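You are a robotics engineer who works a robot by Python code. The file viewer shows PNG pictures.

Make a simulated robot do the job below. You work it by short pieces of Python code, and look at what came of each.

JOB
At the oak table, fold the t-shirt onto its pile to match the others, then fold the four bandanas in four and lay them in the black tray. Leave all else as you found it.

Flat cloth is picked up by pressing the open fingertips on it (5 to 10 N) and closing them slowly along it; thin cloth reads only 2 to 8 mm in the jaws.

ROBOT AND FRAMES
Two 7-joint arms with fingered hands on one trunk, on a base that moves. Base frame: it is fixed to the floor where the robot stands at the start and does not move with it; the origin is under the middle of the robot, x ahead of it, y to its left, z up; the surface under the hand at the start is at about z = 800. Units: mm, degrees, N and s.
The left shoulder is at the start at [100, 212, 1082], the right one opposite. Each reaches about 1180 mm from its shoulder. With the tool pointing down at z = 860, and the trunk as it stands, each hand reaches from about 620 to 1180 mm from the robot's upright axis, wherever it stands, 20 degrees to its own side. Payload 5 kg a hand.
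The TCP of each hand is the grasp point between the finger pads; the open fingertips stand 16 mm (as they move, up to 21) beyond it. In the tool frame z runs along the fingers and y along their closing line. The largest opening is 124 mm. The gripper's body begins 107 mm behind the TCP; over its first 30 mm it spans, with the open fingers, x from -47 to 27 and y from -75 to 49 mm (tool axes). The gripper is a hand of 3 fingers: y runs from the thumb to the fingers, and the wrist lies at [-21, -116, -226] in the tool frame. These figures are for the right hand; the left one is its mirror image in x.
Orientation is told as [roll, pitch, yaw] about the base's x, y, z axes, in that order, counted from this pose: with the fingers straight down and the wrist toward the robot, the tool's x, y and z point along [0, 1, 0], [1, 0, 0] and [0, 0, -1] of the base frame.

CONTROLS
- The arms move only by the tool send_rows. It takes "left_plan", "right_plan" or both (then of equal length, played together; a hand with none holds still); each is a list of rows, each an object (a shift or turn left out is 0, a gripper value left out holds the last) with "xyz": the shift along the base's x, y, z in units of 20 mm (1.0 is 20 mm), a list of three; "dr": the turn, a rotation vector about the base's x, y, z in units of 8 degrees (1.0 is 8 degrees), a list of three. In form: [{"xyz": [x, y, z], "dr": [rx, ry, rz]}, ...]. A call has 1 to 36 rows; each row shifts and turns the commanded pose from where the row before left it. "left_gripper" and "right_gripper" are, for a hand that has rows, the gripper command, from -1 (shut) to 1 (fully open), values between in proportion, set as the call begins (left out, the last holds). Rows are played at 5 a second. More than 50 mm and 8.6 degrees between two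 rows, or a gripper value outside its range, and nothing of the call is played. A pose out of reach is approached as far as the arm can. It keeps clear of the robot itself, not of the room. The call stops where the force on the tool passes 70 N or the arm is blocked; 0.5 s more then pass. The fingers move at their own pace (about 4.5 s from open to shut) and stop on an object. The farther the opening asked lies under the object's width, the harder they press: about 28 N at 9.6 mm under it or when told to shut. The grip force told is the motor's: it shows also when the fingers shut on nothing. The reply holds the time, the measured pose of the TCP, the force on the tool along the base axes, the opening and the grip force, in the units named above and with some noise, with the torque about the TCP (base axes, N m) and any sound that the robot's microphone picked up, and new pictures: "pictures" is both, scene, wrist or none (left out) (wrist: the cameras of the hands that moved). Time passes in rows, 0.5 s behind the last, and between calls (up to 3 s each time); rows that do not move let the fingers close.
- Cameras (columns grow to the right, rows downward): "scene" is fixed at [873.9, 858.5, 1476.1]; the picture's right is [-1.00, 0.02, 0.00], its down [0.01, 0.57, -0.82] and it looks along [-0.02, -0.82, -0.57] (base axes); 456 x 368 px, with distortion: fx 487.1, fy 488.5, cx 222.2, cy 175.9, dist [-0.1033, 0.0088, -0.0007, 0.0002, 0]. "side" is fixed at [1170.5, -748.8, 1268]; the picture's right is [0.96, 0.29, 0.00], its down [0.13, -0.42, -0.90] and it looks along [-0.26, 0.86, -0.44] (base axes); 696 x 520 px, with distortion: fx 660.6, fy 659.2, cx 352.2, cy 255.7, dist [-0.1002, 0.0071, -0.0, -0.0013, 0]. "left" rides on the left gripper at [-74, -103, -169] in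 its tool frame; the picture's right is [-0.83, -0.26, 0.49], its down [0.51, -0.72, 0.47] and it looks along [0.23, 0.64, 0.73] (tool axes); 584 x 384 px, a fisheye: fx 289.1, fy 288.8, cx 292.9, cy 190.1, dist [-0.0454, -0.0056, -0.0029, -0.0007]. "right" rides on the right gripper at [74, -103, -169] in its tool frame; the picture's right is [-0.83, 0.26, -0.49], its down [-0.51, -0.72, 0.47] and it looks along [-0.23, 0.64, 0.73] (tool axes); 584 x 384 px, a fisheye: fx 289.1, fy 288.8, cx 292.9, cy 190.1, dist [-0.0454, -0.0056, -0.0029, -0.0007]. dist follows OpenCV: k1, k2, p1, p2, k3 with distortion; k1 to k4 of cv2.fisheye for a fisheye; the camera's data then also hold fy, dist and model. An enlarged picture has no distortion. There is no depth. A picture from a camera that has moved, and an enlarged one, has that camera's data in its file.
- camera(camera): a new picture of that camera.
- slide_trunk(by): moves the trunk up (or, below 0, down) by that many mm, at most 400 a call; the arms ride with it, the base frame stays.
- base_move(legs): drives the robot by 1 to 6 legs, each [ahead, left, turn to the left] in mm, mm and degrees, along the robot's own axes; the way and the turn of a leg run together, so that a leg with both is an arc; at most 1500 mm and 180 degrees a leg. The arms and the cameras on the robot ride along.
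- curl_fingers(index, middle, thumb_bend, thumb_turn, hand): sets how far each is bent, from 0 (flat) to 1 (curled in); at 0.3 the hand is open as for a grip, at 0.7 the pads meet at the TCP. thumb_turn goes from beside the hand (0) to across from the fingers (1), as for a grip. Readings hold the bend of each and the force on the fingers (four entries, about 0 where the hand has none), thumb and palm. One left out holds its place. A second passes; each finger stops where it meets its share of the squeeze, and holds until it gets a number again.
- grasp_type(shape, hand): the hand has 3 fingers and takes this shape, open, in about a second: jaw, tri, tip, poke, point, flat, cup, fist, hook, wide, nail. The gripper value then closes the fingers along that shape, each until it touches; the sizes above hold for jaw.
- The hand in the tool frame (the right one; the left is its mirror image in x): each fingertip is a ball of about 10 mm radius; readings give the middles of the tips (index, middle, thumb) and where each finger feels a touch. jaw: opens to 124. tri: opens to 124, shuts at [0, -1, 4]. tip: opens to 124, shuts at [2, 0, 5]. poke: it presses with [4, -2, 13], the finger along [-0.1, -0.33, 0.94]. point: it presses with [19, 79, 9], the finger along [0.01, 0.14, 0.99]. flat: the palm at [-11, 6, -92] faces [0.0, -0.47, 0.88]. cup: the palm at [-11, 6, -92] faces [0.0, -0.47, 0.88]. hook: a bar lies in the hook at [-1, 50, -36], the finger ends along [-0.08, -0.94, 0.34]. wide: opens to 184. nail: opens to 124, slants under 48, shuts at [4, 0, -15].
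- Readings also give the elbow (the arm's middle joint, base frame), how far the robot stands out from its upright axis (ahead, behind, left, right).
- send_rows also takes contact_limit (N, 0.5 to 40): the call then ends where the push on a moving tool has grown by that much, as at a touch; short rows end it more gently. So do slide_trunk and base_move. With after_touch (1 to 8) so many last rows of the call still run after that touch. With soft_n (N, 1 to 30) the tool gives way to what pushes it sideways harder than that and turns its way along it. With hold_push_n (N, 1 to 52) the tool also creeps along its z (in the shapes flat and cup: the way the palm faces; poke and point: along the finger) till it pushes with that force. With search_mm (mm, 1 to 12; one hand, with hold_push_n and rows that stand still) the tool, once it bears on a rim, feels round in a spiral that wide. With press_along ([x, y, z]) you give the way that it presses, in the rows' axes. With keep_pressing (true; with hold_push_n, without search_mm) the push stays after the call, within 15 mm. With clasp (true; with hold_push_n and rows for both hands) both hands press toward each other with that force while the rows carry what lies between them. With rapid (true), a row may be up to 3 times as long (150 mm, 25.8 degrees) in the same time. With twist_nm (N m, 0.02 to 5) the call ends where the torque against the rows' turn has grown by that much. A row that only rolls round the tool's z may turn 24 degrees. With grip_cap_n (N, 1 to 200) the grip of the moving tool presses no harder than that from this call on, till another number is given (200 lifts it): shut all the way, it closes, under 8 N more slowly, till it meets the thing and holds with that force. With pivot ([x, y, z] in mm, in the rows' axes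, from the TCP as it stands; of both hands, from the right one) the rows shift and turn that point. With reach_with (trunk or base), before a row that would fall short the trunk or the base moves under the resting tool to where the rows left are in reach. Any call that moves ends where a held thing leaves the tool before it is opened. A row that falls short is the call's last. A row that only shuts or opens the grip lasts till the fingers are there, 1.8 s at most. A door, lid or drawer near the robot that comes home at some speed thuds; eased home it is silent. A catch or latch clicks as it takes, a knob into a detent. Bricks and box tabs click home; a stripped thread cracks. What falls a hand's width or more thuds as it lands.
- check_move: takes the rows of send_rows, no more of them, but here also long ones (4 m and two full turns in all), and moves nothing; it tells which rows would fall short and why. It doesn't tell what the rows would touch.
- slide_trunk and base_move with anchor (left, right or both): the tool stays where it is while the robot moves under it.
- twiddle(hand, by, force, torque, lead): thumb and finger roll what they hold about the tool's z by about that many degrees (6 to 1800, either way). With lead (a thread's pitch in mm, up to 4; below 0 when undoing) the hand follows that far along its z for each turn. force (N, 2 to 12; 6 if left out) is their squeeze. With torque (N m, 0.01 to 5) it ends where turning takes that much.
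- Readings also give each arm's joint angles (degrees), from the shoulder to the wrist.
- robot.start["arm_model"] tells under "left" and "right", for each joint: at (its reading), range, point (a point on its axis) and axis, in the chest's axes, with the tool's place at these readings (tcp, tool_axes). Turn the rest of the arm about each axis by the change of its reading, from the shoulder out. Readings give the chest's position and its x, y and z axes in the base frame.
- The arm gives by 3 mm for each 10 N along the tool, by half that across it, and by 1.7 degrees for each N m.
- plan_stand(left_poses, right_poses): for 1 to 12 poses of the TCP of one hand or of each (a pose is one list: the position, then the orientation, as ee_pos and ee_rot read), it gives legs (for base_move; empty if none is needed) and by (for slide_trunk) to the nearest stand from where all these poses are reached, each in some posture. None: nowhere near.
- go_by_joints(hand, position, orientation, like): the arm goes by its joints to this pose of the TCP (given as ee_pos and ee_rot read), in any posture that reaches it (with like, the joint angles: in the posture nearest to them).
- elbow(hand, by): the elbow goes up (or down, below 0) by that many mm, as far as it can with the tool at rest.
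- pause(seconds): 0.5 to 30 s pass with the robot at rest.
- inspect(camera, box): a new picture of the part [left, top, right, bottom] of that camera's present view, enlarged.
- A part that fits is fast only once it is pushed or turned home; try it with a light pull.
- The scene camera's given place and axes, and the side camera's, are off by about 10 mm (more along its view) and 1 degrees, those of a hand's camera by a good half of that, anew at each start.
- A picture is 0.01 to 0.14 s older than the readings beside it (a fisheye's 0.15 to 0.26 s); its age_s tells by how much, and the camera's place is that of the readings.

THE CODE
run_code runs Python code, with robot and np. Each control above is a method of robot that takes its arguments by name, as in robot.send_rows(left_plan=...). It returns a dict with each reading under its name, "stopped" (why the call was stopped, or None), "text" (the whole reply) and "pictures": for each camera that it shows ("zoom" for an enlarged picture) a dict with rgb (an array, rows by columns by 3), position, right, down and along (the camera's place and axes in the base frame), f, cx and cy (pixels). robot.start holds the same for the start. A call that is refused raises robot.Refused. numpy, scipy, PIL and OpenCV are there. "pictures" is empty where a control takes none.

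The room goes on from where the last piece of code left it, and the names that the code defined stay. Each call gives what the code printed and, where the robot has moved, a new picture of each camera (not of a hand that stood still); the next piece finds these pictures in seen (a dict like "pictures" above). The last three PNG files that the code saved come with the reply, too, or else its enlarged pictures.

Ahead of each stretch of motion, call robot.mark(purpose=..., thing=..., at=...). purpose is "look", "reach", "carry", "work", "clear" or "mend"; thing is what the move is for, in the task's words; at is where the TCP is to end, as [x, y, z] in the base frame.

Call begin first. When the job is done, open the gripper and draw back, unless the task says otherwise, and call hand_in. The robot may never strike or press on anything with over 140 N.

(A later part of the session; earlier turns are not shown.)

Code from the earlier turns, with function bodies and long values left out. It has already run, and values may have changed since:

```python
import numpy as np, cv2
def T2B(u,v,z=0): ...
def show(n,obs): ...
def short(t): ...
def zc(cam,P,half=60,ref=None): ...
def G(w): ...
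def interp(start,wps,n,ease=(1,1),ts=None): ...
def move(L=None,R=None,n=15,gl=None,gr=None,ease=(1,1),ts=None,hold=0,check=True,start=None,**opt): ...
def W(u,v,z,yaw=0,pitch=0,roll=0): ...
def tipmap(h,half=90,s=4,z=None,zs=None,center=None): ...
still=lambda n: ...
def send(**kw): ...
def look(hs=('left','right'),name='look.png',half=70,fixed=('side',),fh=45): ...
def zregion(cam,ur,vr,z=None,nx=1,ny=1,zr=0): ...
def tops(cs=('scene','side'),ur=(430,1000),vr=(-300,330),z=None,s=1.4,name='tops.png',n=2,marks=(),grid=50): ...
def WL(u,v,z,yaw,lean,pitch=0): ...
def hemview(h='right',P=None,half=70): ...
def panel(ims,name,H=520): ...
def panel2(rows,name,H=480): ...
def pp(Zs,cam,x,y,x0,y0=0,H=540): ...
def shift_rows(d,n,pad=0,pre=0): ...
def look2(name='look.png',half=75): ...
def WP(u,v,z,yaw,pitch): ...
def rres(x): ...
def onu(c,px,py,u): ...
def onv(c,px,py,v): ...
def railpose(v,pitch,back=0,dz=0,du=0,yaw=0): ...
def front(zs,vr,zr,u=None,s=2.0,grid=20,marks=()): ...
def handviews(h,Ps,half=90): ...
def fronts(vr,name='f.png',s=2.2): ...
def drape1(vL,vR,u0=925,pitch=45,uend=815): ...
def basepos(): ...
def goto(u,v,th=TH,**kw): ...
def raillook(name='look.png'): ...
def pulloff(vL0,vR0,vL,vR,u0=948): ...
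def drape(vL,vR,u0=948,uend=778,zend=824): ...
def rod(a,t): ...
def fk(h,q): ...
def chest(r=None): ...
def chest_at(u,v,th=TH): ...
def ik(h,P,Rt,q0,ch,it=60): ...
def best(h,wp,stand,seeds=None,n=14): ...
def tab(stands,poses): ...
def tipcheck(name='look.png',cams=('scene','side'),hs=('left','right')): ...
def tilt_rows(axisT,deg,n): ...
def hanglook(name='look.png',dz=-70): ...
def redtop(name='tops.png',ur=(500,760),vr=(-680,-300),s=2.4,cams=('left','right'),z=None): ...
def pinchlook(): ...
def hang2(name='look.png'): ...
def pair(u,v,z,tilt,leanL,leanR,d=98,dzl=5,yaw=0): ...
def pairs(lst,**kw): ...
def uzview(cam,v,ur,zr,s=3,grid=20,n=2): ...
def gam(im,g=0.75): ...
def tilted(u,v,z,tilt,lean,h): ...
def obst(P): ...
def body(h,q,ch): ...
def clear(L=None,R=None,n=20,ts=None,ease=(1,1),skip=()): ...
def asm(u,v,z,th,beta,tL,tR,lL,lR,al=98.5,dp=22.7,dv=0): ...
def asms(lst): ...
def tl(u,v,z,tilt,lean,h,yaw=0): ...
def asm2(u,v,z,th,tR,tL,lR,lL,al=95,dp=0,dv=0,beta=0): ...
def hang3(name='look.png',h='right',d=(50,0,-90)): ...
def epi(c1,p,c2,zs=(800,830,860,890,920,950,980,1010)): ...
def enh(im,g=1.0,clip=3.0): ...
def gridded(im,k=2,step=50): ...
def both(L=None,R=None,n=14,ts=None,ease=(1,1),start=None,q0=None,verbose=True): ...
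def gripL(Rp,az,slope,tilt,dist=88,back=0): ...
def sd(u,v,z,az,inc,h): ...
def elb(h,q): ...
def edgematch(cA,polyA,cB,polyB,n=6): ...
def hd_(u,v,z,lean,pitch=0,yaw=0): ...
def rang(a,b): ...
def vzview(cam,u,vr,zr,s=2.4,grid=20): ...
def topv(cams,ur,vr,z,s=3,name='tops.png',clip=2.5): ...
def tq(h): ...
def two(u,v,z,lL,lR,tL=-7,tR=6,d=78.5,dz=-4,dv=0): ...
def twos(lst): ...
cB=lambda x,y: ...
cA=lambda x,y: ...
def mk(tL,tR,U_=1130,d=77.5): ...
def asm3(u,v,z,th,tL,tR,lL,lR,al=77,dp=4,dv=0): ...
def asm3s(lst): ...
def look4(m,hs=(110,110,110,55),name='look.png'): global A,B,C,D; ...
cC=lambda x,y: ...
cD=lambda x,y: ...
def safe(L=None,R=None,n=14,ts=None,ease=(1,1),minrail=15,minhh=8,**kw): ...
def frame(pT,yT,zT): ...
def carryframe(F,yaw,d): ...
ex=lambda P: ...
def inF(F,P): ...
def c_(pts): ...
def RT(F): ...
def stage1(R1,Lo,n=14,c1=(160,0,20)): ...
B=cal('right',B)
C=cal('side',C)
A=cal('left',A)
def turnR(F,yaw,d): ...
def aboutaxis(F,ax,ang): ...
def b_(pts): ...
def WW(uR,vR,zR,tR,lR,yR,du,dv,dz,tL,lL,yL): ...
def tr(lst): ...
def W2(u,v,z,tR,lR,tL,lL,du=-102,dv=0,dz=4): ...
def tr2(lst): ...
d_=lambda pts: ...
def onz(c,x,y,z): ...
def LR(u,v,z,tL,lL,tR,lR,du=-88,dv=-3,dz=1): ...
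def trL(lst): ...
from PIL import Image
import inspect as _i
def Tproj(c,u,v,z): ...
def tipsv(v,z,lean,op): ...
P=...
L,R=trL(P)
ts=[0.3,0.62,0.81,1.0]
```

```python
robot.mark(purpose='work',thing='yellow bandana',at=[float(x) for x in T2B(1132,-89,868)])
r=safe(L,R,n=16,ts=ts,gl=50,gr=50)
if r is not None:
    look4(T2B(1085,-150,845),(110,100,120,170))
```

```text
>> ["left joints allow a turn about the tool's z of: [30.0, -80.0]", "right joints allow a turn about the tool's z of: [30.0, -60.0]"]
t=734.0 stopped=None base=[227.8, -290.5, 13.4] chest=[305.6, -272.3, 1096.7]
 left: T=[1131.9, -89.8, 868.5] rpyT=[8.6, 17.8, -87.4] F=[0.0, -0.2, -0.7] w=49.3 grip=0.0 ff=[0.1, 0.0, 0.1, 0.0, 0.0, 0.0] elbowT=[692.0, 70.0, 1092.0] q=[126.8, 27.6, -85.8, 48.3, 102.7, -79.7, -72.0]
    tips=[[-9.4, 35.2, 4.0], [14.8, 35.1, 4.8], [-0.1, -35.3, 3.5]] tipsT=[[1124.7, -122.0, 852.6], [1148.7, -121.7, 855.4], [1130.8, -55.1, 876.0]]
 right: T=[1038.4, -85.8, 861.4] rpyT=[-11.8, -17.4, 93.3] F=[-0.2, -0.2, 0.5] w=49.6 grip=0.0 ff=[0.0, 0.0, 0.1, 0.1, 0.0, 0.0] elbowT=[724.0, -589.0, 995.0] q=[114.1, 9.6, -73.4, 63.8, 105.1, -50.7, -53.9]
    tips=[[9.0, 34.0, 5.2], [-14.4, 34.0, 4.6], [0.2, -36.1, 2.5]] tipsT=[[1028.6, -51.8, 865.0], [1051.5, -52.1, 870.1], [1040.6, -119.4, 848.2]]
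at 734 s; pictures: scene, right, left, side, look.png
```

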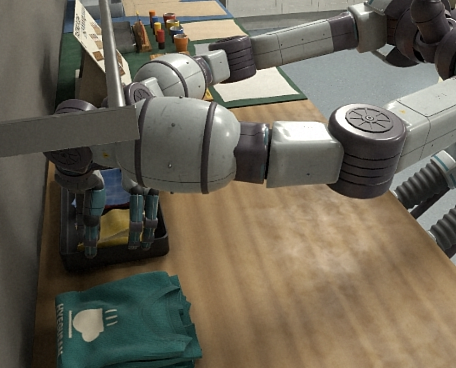

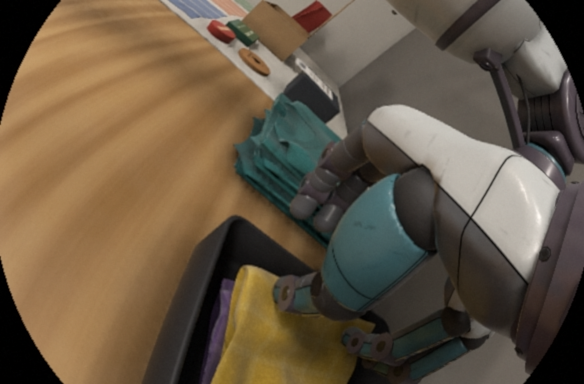

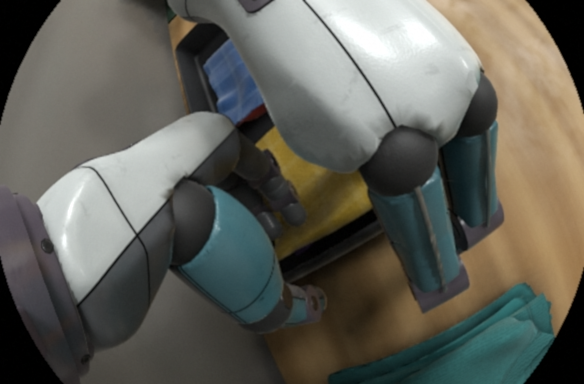

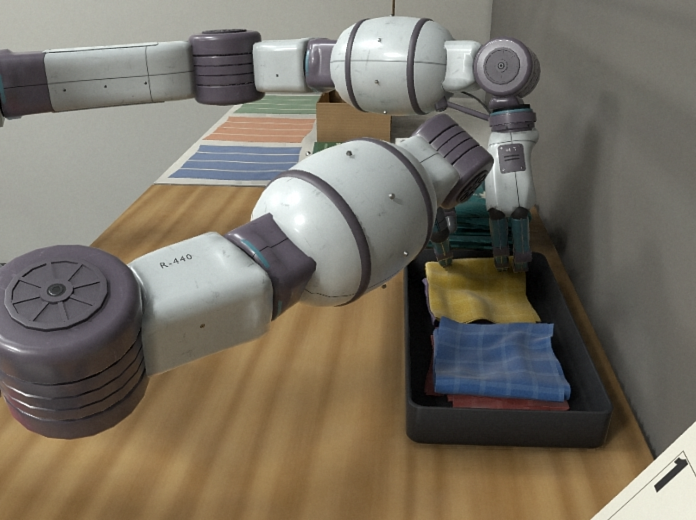

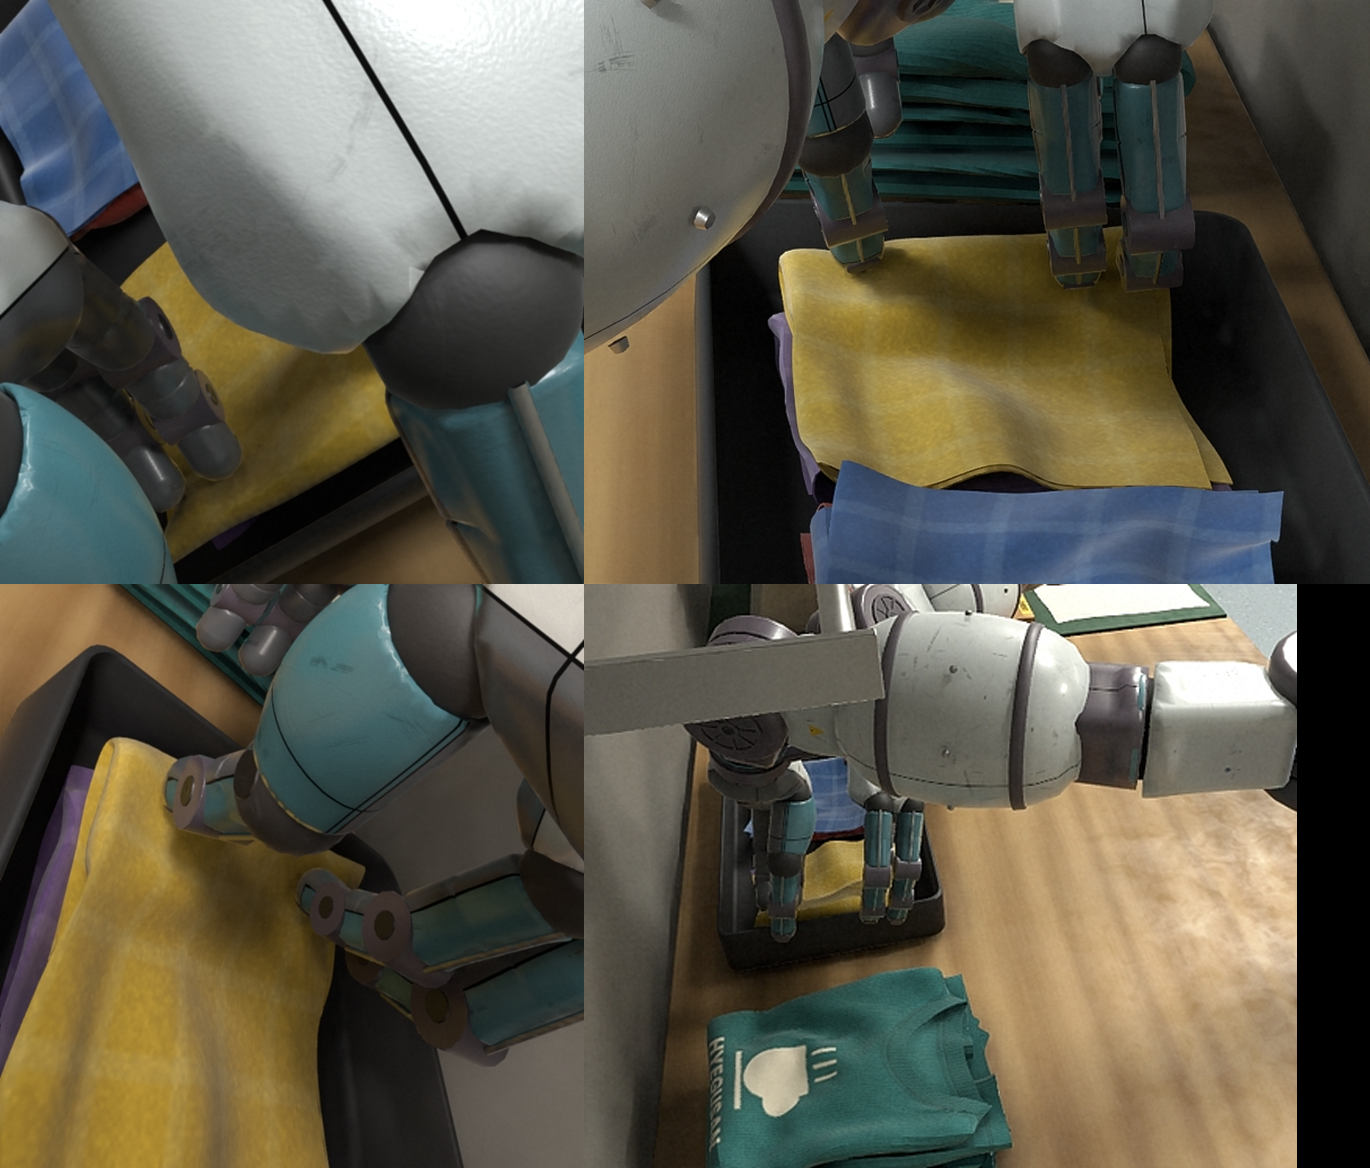

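```python
P=[(1132,-86,855,8,-18,11,-18,-94,3,-2)]
L,R=trL(P)
robot.mark(purpose='work',thing='yellow bandana',at=[float(x) for x in T2B(1132,-86,860)])
P2=[(1128,-88,885,8,-15,11,-16,-96,0,-1),(1075,-80,925,8,-4,10,-10,-110,-25,5)]
L2,R2=trL(P2)
both(L+L2,R+R2,n=14,ts=[0.2,0.55,1.0])
r=safe(L,R,n=3)
if r is not None:
    robot.mark(purpose='clear',thing='yellow bandana',at=[float(x) for x in T2B(1075,-80,930)])
    r=safe(L2,R2,n=9,ts=[0.4,1.0],ease=(1,1))
    look4(T2B(1085,-170,835),(110,100,130,130))
```

```text
hand-hand (16, 'palm', 'palm', 3) margin {'left': 34, 'right': 32} err {'left': np.float64(0.0), 'right': np.float64(0.0)} {'l:table': (51, 'fing', 2), 'l:tray': (17, 'fing', 3), 'r:table': (50, 'thumb', 2), 'r:tray': (16, 'fing', 2), 'r:pile': (57, 'fing', 3)}
>> ["left joints allow a turn about the tool's z of: [30.0, -80.0]", "right joints allow a turn about the tool's z of: [30.0, -50.0]"]
t=735.2 stopped=None base=[227.8, -290.4, 13.4] chest=[306.2, -272.2, 1096.2]
 left: T=[1132.9, -85.7, 859.5] rpyT=[8.7, 17.8, -87.4] F=[0.2, -0.8, -0.4] w=49.3 grip=0.1 ff=[0.1, 0.0, 0.1, 0.1, 0.1, 0.0] elbowT=[692.0, 73.0, 1091.0] q=[126.9, 27.8, -87.3, 48.2, 103.8, -78.7, -72.6]
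    tips=[[-9.4, 35.2, 4.0], [14.8, 35.1, 4.8], [-0.1, -35.3, 3.5]] tipsT=[[1125.6, -117.9, 843.6], [1149.7, -117.6, 846.4], [1131.7, -51.0, 867.0]]
 right: T=[1038.5, -83.5, 852.8] rpyT=[-11.5, -18.1, 93.7] F=[-0.4, 0.0, 0.3] w=49.6 grip=0.1 ff=[0.1, 0.1, 0.0, 0.0, 0.0, 0.0] elbowT=[723.0, -585.0, 987.0] q=[113.2, 9.2, -72.7, 63.0, 105.6, -50.9, -55.3]
    tips=[[9.0, 34.0, 5.2], [-14.4, 34.0, 4.6], [0.2, -36.1, 2.5]] tipsT=[[1028.5, -49.7, 856.8], [1051.3, -49.8, 861.8], [1040.9, -117.0, 839.2]]
>> ["left joints allow a turn about the tool's z of: [90.0, -90.0]", "right joints allow a turn about the tool's z of: [130.0, -130.0]"]
t=737.5 stopped=None base=[227.8, -290.5, 13.4] chest=[305.9, -272.2, 1096.9]
 left: T=[1074.3, -80.1, 930.4] rpyT=[7.6, 4.3, -89.2] F=[-0.7, -0.5, -0.1] w=49.3 grip=0.0 ff=[0.1, 0.1, 0.0, 0.0, 0.0, 0.0] elbowT=[647.0, 150.0, 1096.0] q=[127.0, 38.5, -80.2, 61.4, 113.2, -80.2, -69.9]
    tips=[[-9.4, 35.2, 4.0], [14.8, 35.1, 4.8], [-0.1, -35.3, 3.5]] tipsT=[[1066.0, -114.9, 922.6], [1090.1, -114.6, 925.0], [1074.2, -44.6, 929.6]]
 right: T=[964.7, -105.0, 930.0] rpyT=[-10.1, -9.8, 91.7] F=[-0.3, -0.2, 0.2] w=49.6 grip=0.2 ff=[0.0, 0.0, 0.0, 0.1, 0.1, 0.0] elbowT=[726.0, -633.0, 1063.0] q=[122.7, 15.1, -78.8, 79.3, 100.3, -54.0, -34.4]
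    tips=[[9.0, 34.0, 5.2], [-14.4, 34.0, 4.6], [0.2, -36.1, 2.5]] tipsT=[[955.7, -70.6, 929.2], [978.7, -70.7, 933.8], [966.0, -140.1, 921.4]]
at 737 s; pictures: scene, right, left, side, look.png
```

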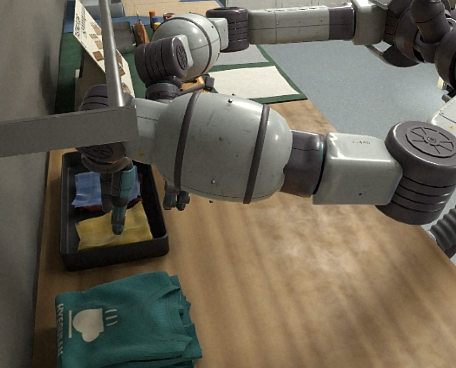

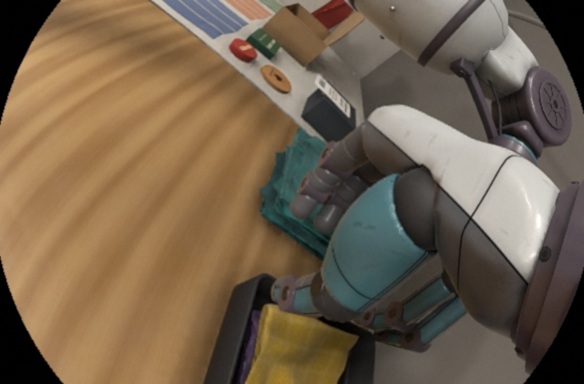

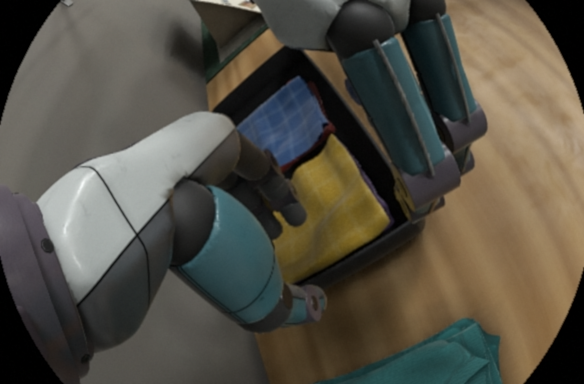

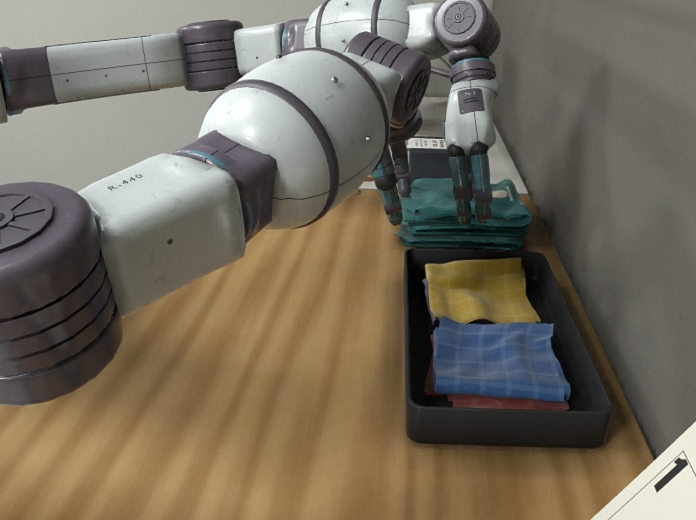

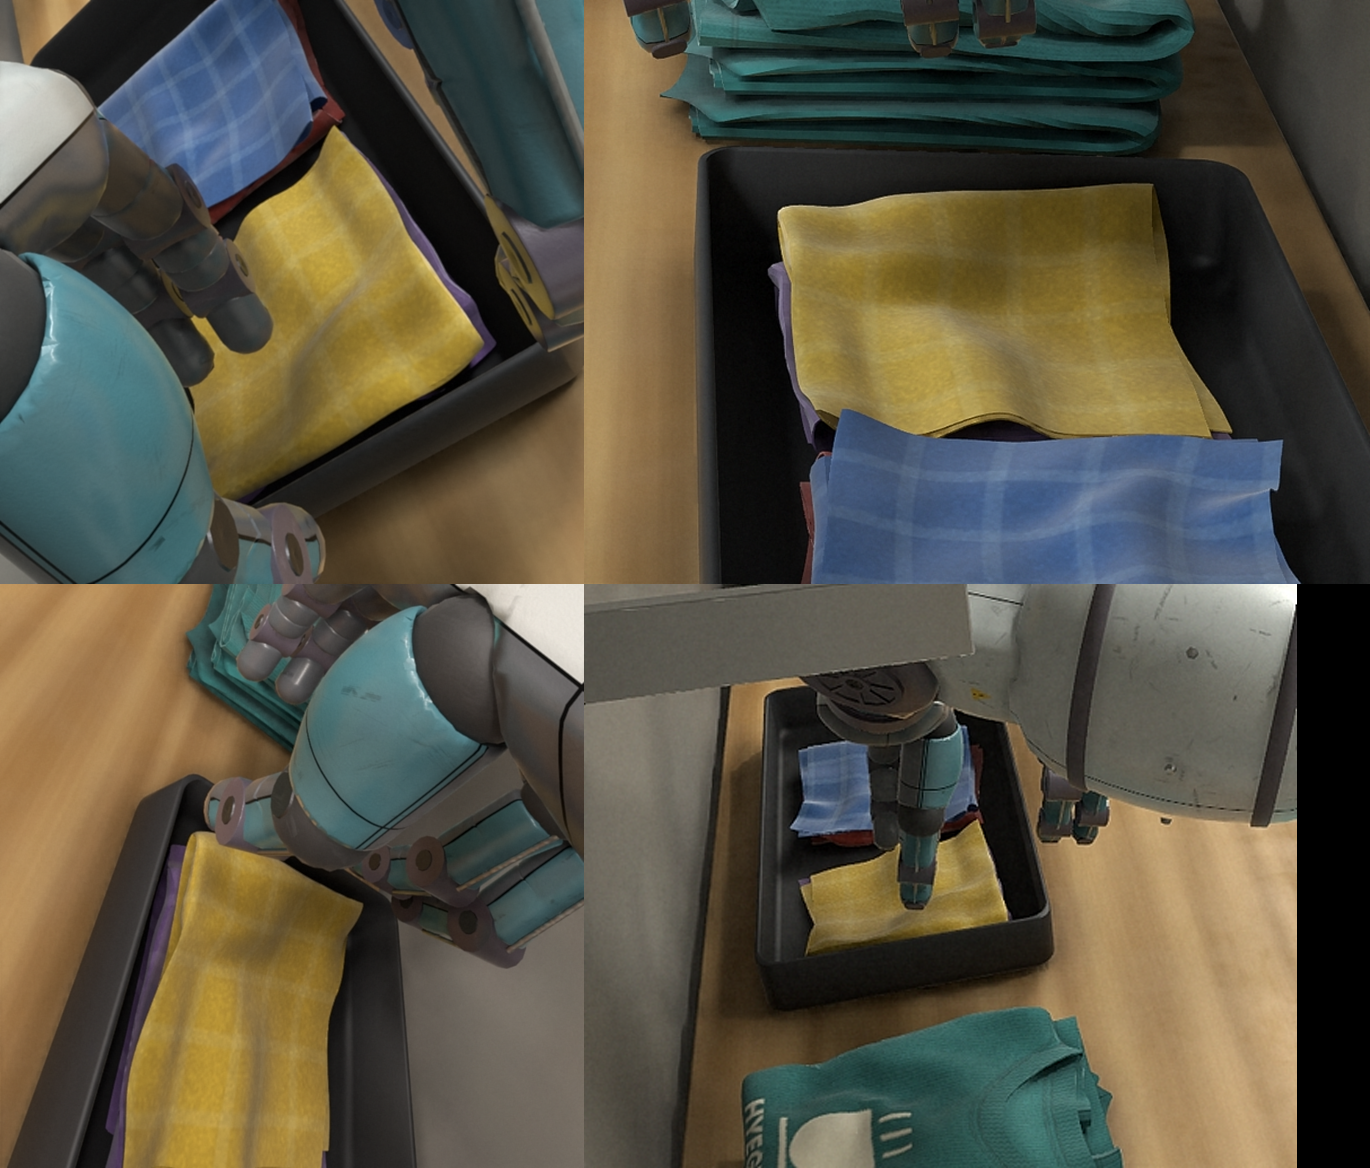

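```python
show('fold near',[cB(190,833),cC(781,208),cA(483,345)])
show('fold far',[cB(362,905),cC(1153,184),cD(806,951)])
show('hem near',[cA(334,127),cD(978,821)])
show('hem far',[cC(1232,432),cD(808,876)])
show('blue near free',[cA(311,120),cC(843,409)])
show('blue far free',[cC(1283,441),cD(792,829)])
```

```text
fold near [1015.2 -101.4  827.4] [7.  5.2 2.8]
fold far [1157.9  -92.2  841.8] [3.9 2.8 1.4]
hem near [1026.  -243.1  822.8] [2.3 2.3]
hem far [1166.8 -220.   810.4] [3.3 3.3]
blue near free [1034.4 -250.3  831.9] [0.6 0.6]
blue far free [1174.9 -258.2  830.7] [2.1 2.1]
at 737 s; pictures: none, as the robot has not moved
```

```python
L=[tilted(860,-40,965,5,0,'left')]; R=[tilted(810,-260,965,6,-3,'right')]
print(L[0][0] if isinstance(L[0],(list,tuple)) else L[0], trL([(860,-40,960,5,0,6,-3,-50,-220,5)])[0][0][0])
L,R=trL([(860,-30,960,5,0,6,-3,-50,-230,5)])
both(L,R,n=14)
```

```text
[847.22463164 153.004652   965.        ] [847.22463164 153.004652   965.        ]
hand-hand (37, 'palm', 'palm', 2) margin {'left': 35, 'right': 34} err {'left': np.float64(0.0), 'right': np.float64(0.1)} {}
at 737 s; pictures: none, as the robot has not moved
```

```python
robot.mark(purpose='clear',thing='bandanas in the black tray',at=[float(x) for x in T2B(860,-30,965)])
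r=safe(L,R,n=14,gl=124,gr=124)
a=robot.inspect(camera='scene',box=[30,130,230,368])['pictures']['zoom']
b=robot.inspect(camera='side',box=[370,160,640,460])['pictures']['zoom']
for n_,x in zip('ab',(a,b)):
    im=Image.fromarray(x['rgb']); im.resize((int(im.width*2.2),int(im.height*2.2)),Image.LANCZOS).save(n_+'.png'); print(im.size)
```

```text
>> ["left joints allow a turn about the tool's z of: [130.0, -210.0]", "right joints allow a turn about the tool's z of: [190.0, -160.0]"]
t=740.7 stopped=None base=[227.8, -290.5, 13.4] chest=[306.1, -271.8, 1095.8]
 left: T=[859.7, -29.5, 965.0] rpyT=[5.3, -0.1, -89.9] F=[-0.1, -0.4, -0.1] w=118.7 grip=0.0 ff=[0.1, 0.0, 0.0, 0.0, 0.0, 0.0] elbowT=[484.0, 298.0, 1089.0] q=[125.4, 65.0, -75.9, 99.3, 119.7, -77.9, -57.2]
    tips=[[-9.3, 71.3, 4.0], [16.2, 71.3, 5.2], [-0.4, -73.4, 2.5]] tipsT=[[851.0, -100.8, 960.3], [876.5, -100.8, 961.4], [859.4, 43.9, 962.3]]
 right: T=[809.5, -259.5, 965.6] rpyT=[-5.9, -2.9, 90.5] F=[-0.3, 0.0, 0.6] w=121.5 grip=0.0 ff=[0.2, 0.1, 0.0, 0.0, 0.1, 0.0] elbowT=[664.0, -796.0, 1099.0] q=[127.4, 36.1, -78.6, 110.4, 100.9, -61.1, -18.0]
    tips=[[8.7, 70.9, 4.3], [-16.0, 72.5, 5.5], [-0.3, -71.4, 2.8]] tipsT=[[800.7, -188.5, 964.0], [825.4, -186.7, 965.4], [810.7, -330.6, 959.2]]
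(456, 373)
(696, 517)
at 741 s; pictures: scene, right, left, side, a.png, b.png
```

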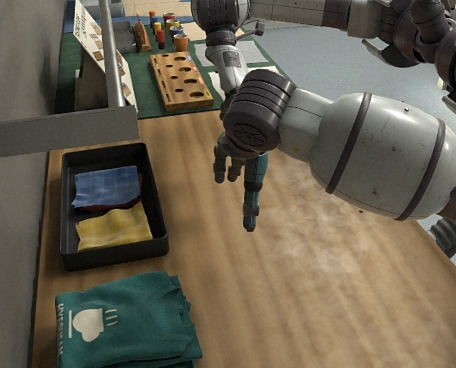

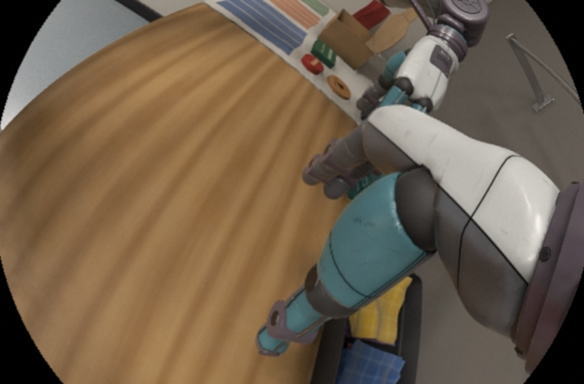

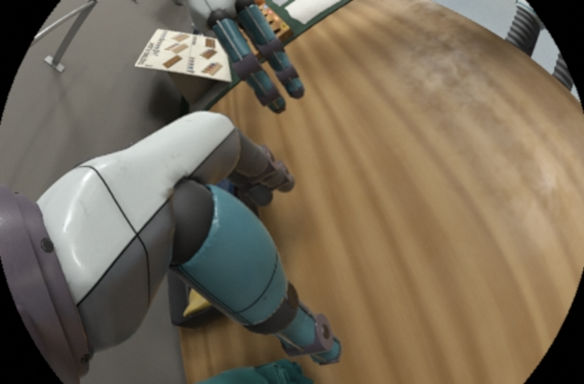

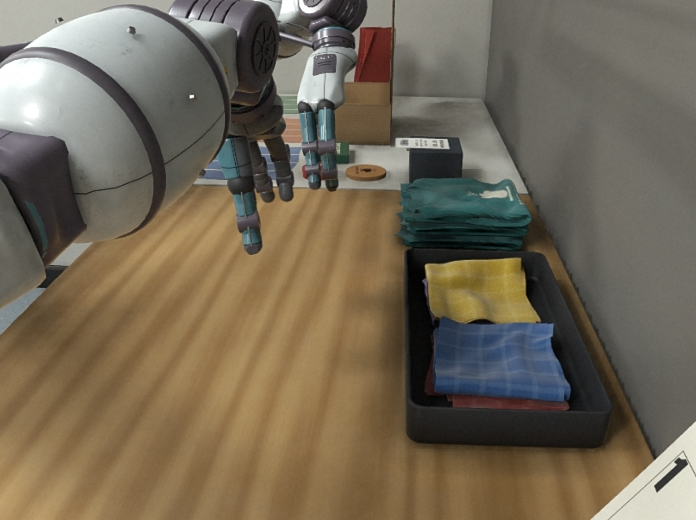

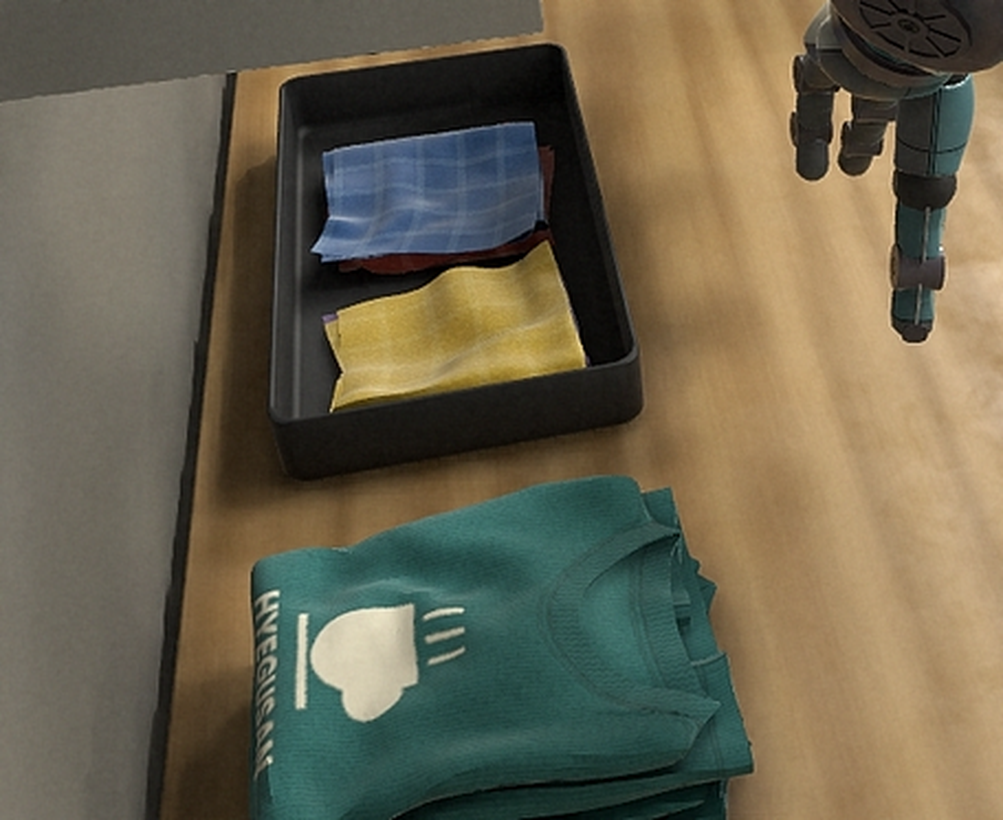

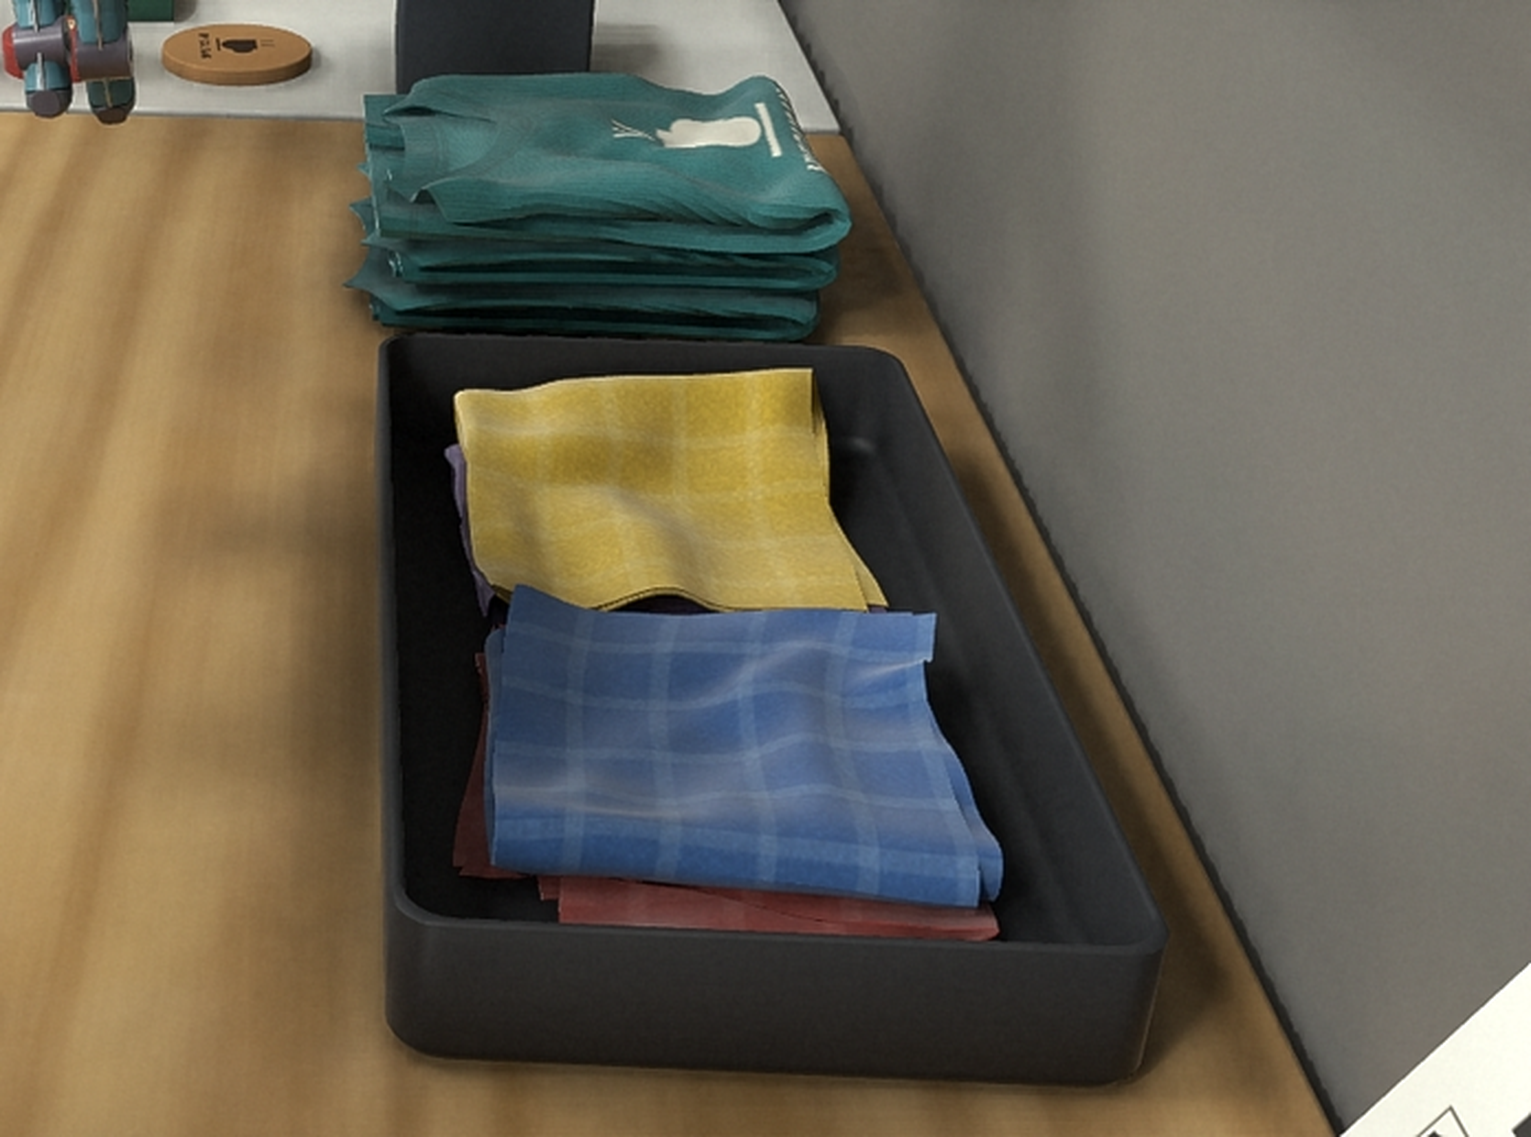

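```python
st=robot.start['pictures']
print(st.keys())
for cam in ('scene','side'):
    now=robot.camera(camera=cam)['pictures'][cam]['rgb']
    s0=st[cam]['rgb']
    im=np.hstack([s0,now])
    k=1.7 if cam=='scene' else 1.15
    Image.fromarray(im).resize((int(im.shape[1]*k),int(im.shape[0]*k)),Image.LANCZOS).save('cmp_'+cam+'.png')
```

```text
dict_keys(['scene', 'right', 'left', 'side'])
at 741 s; pictures: cmp_scene.png, cmp_side.png
```

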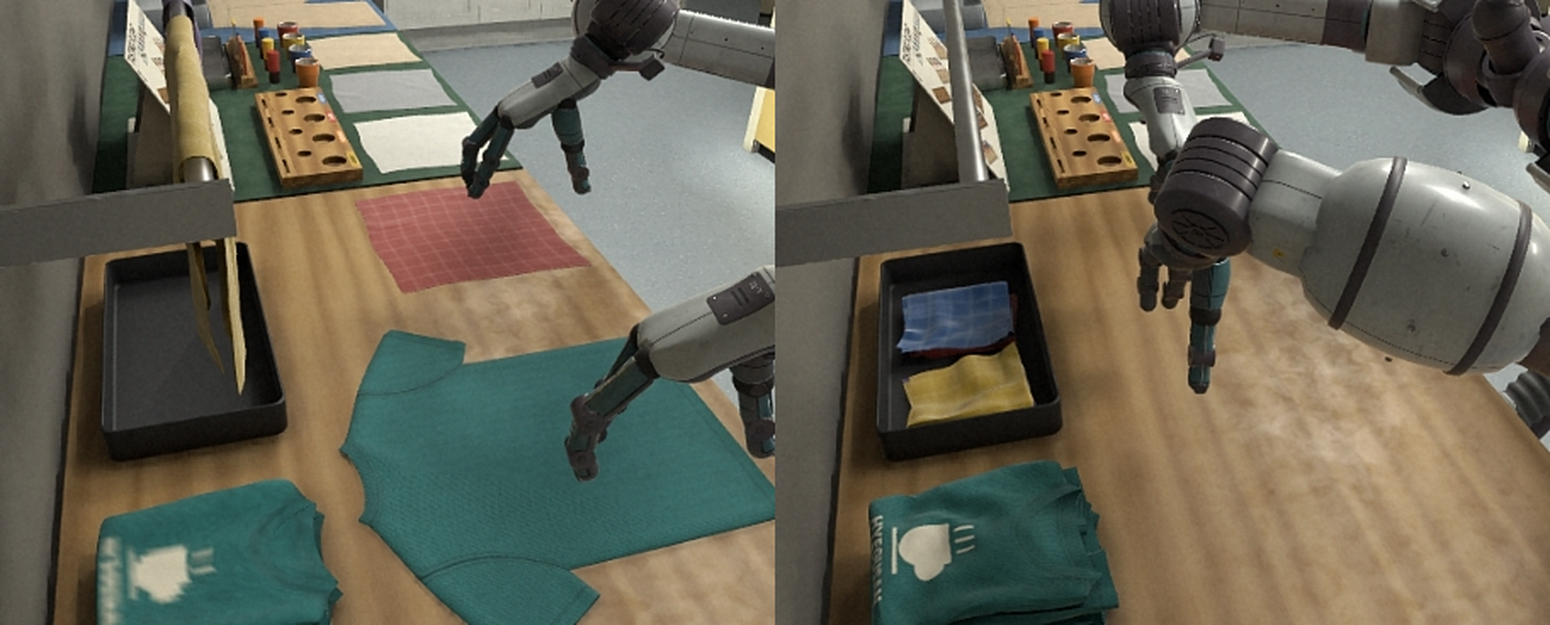

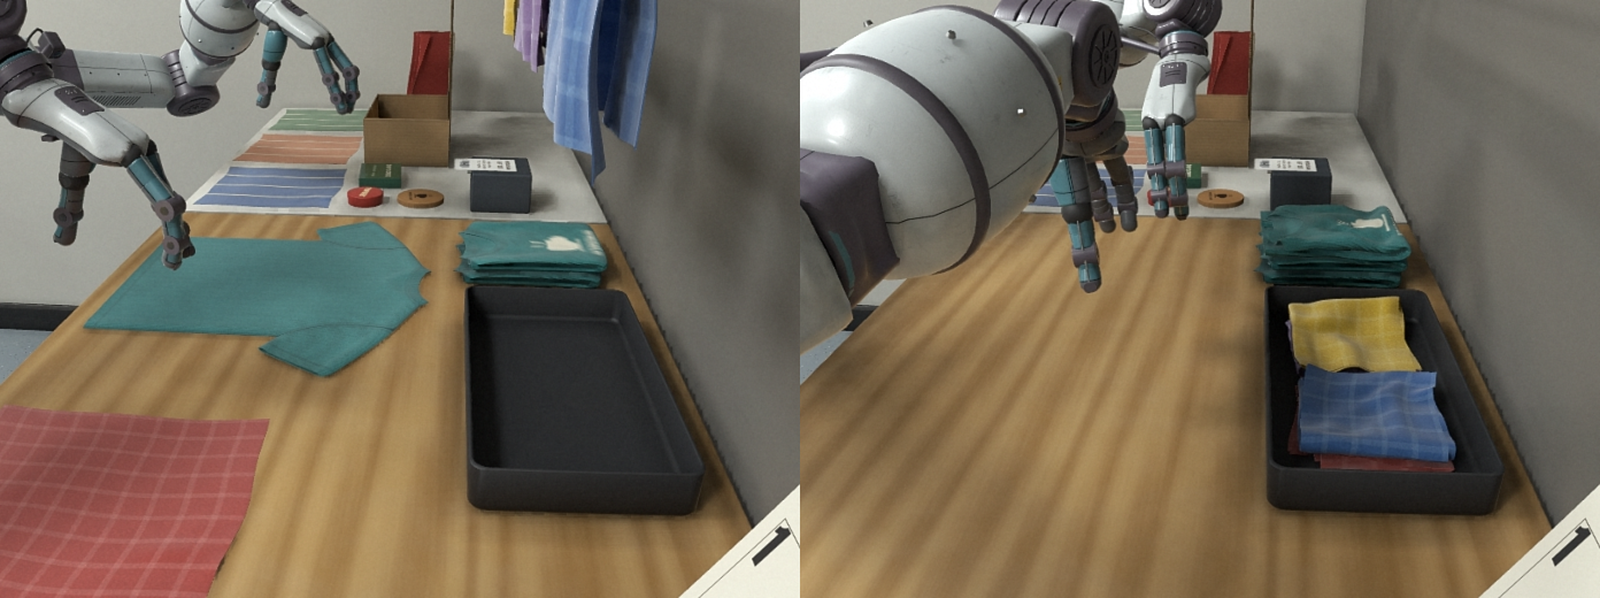

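Request:
hand_in()

```text
Handed in.
```

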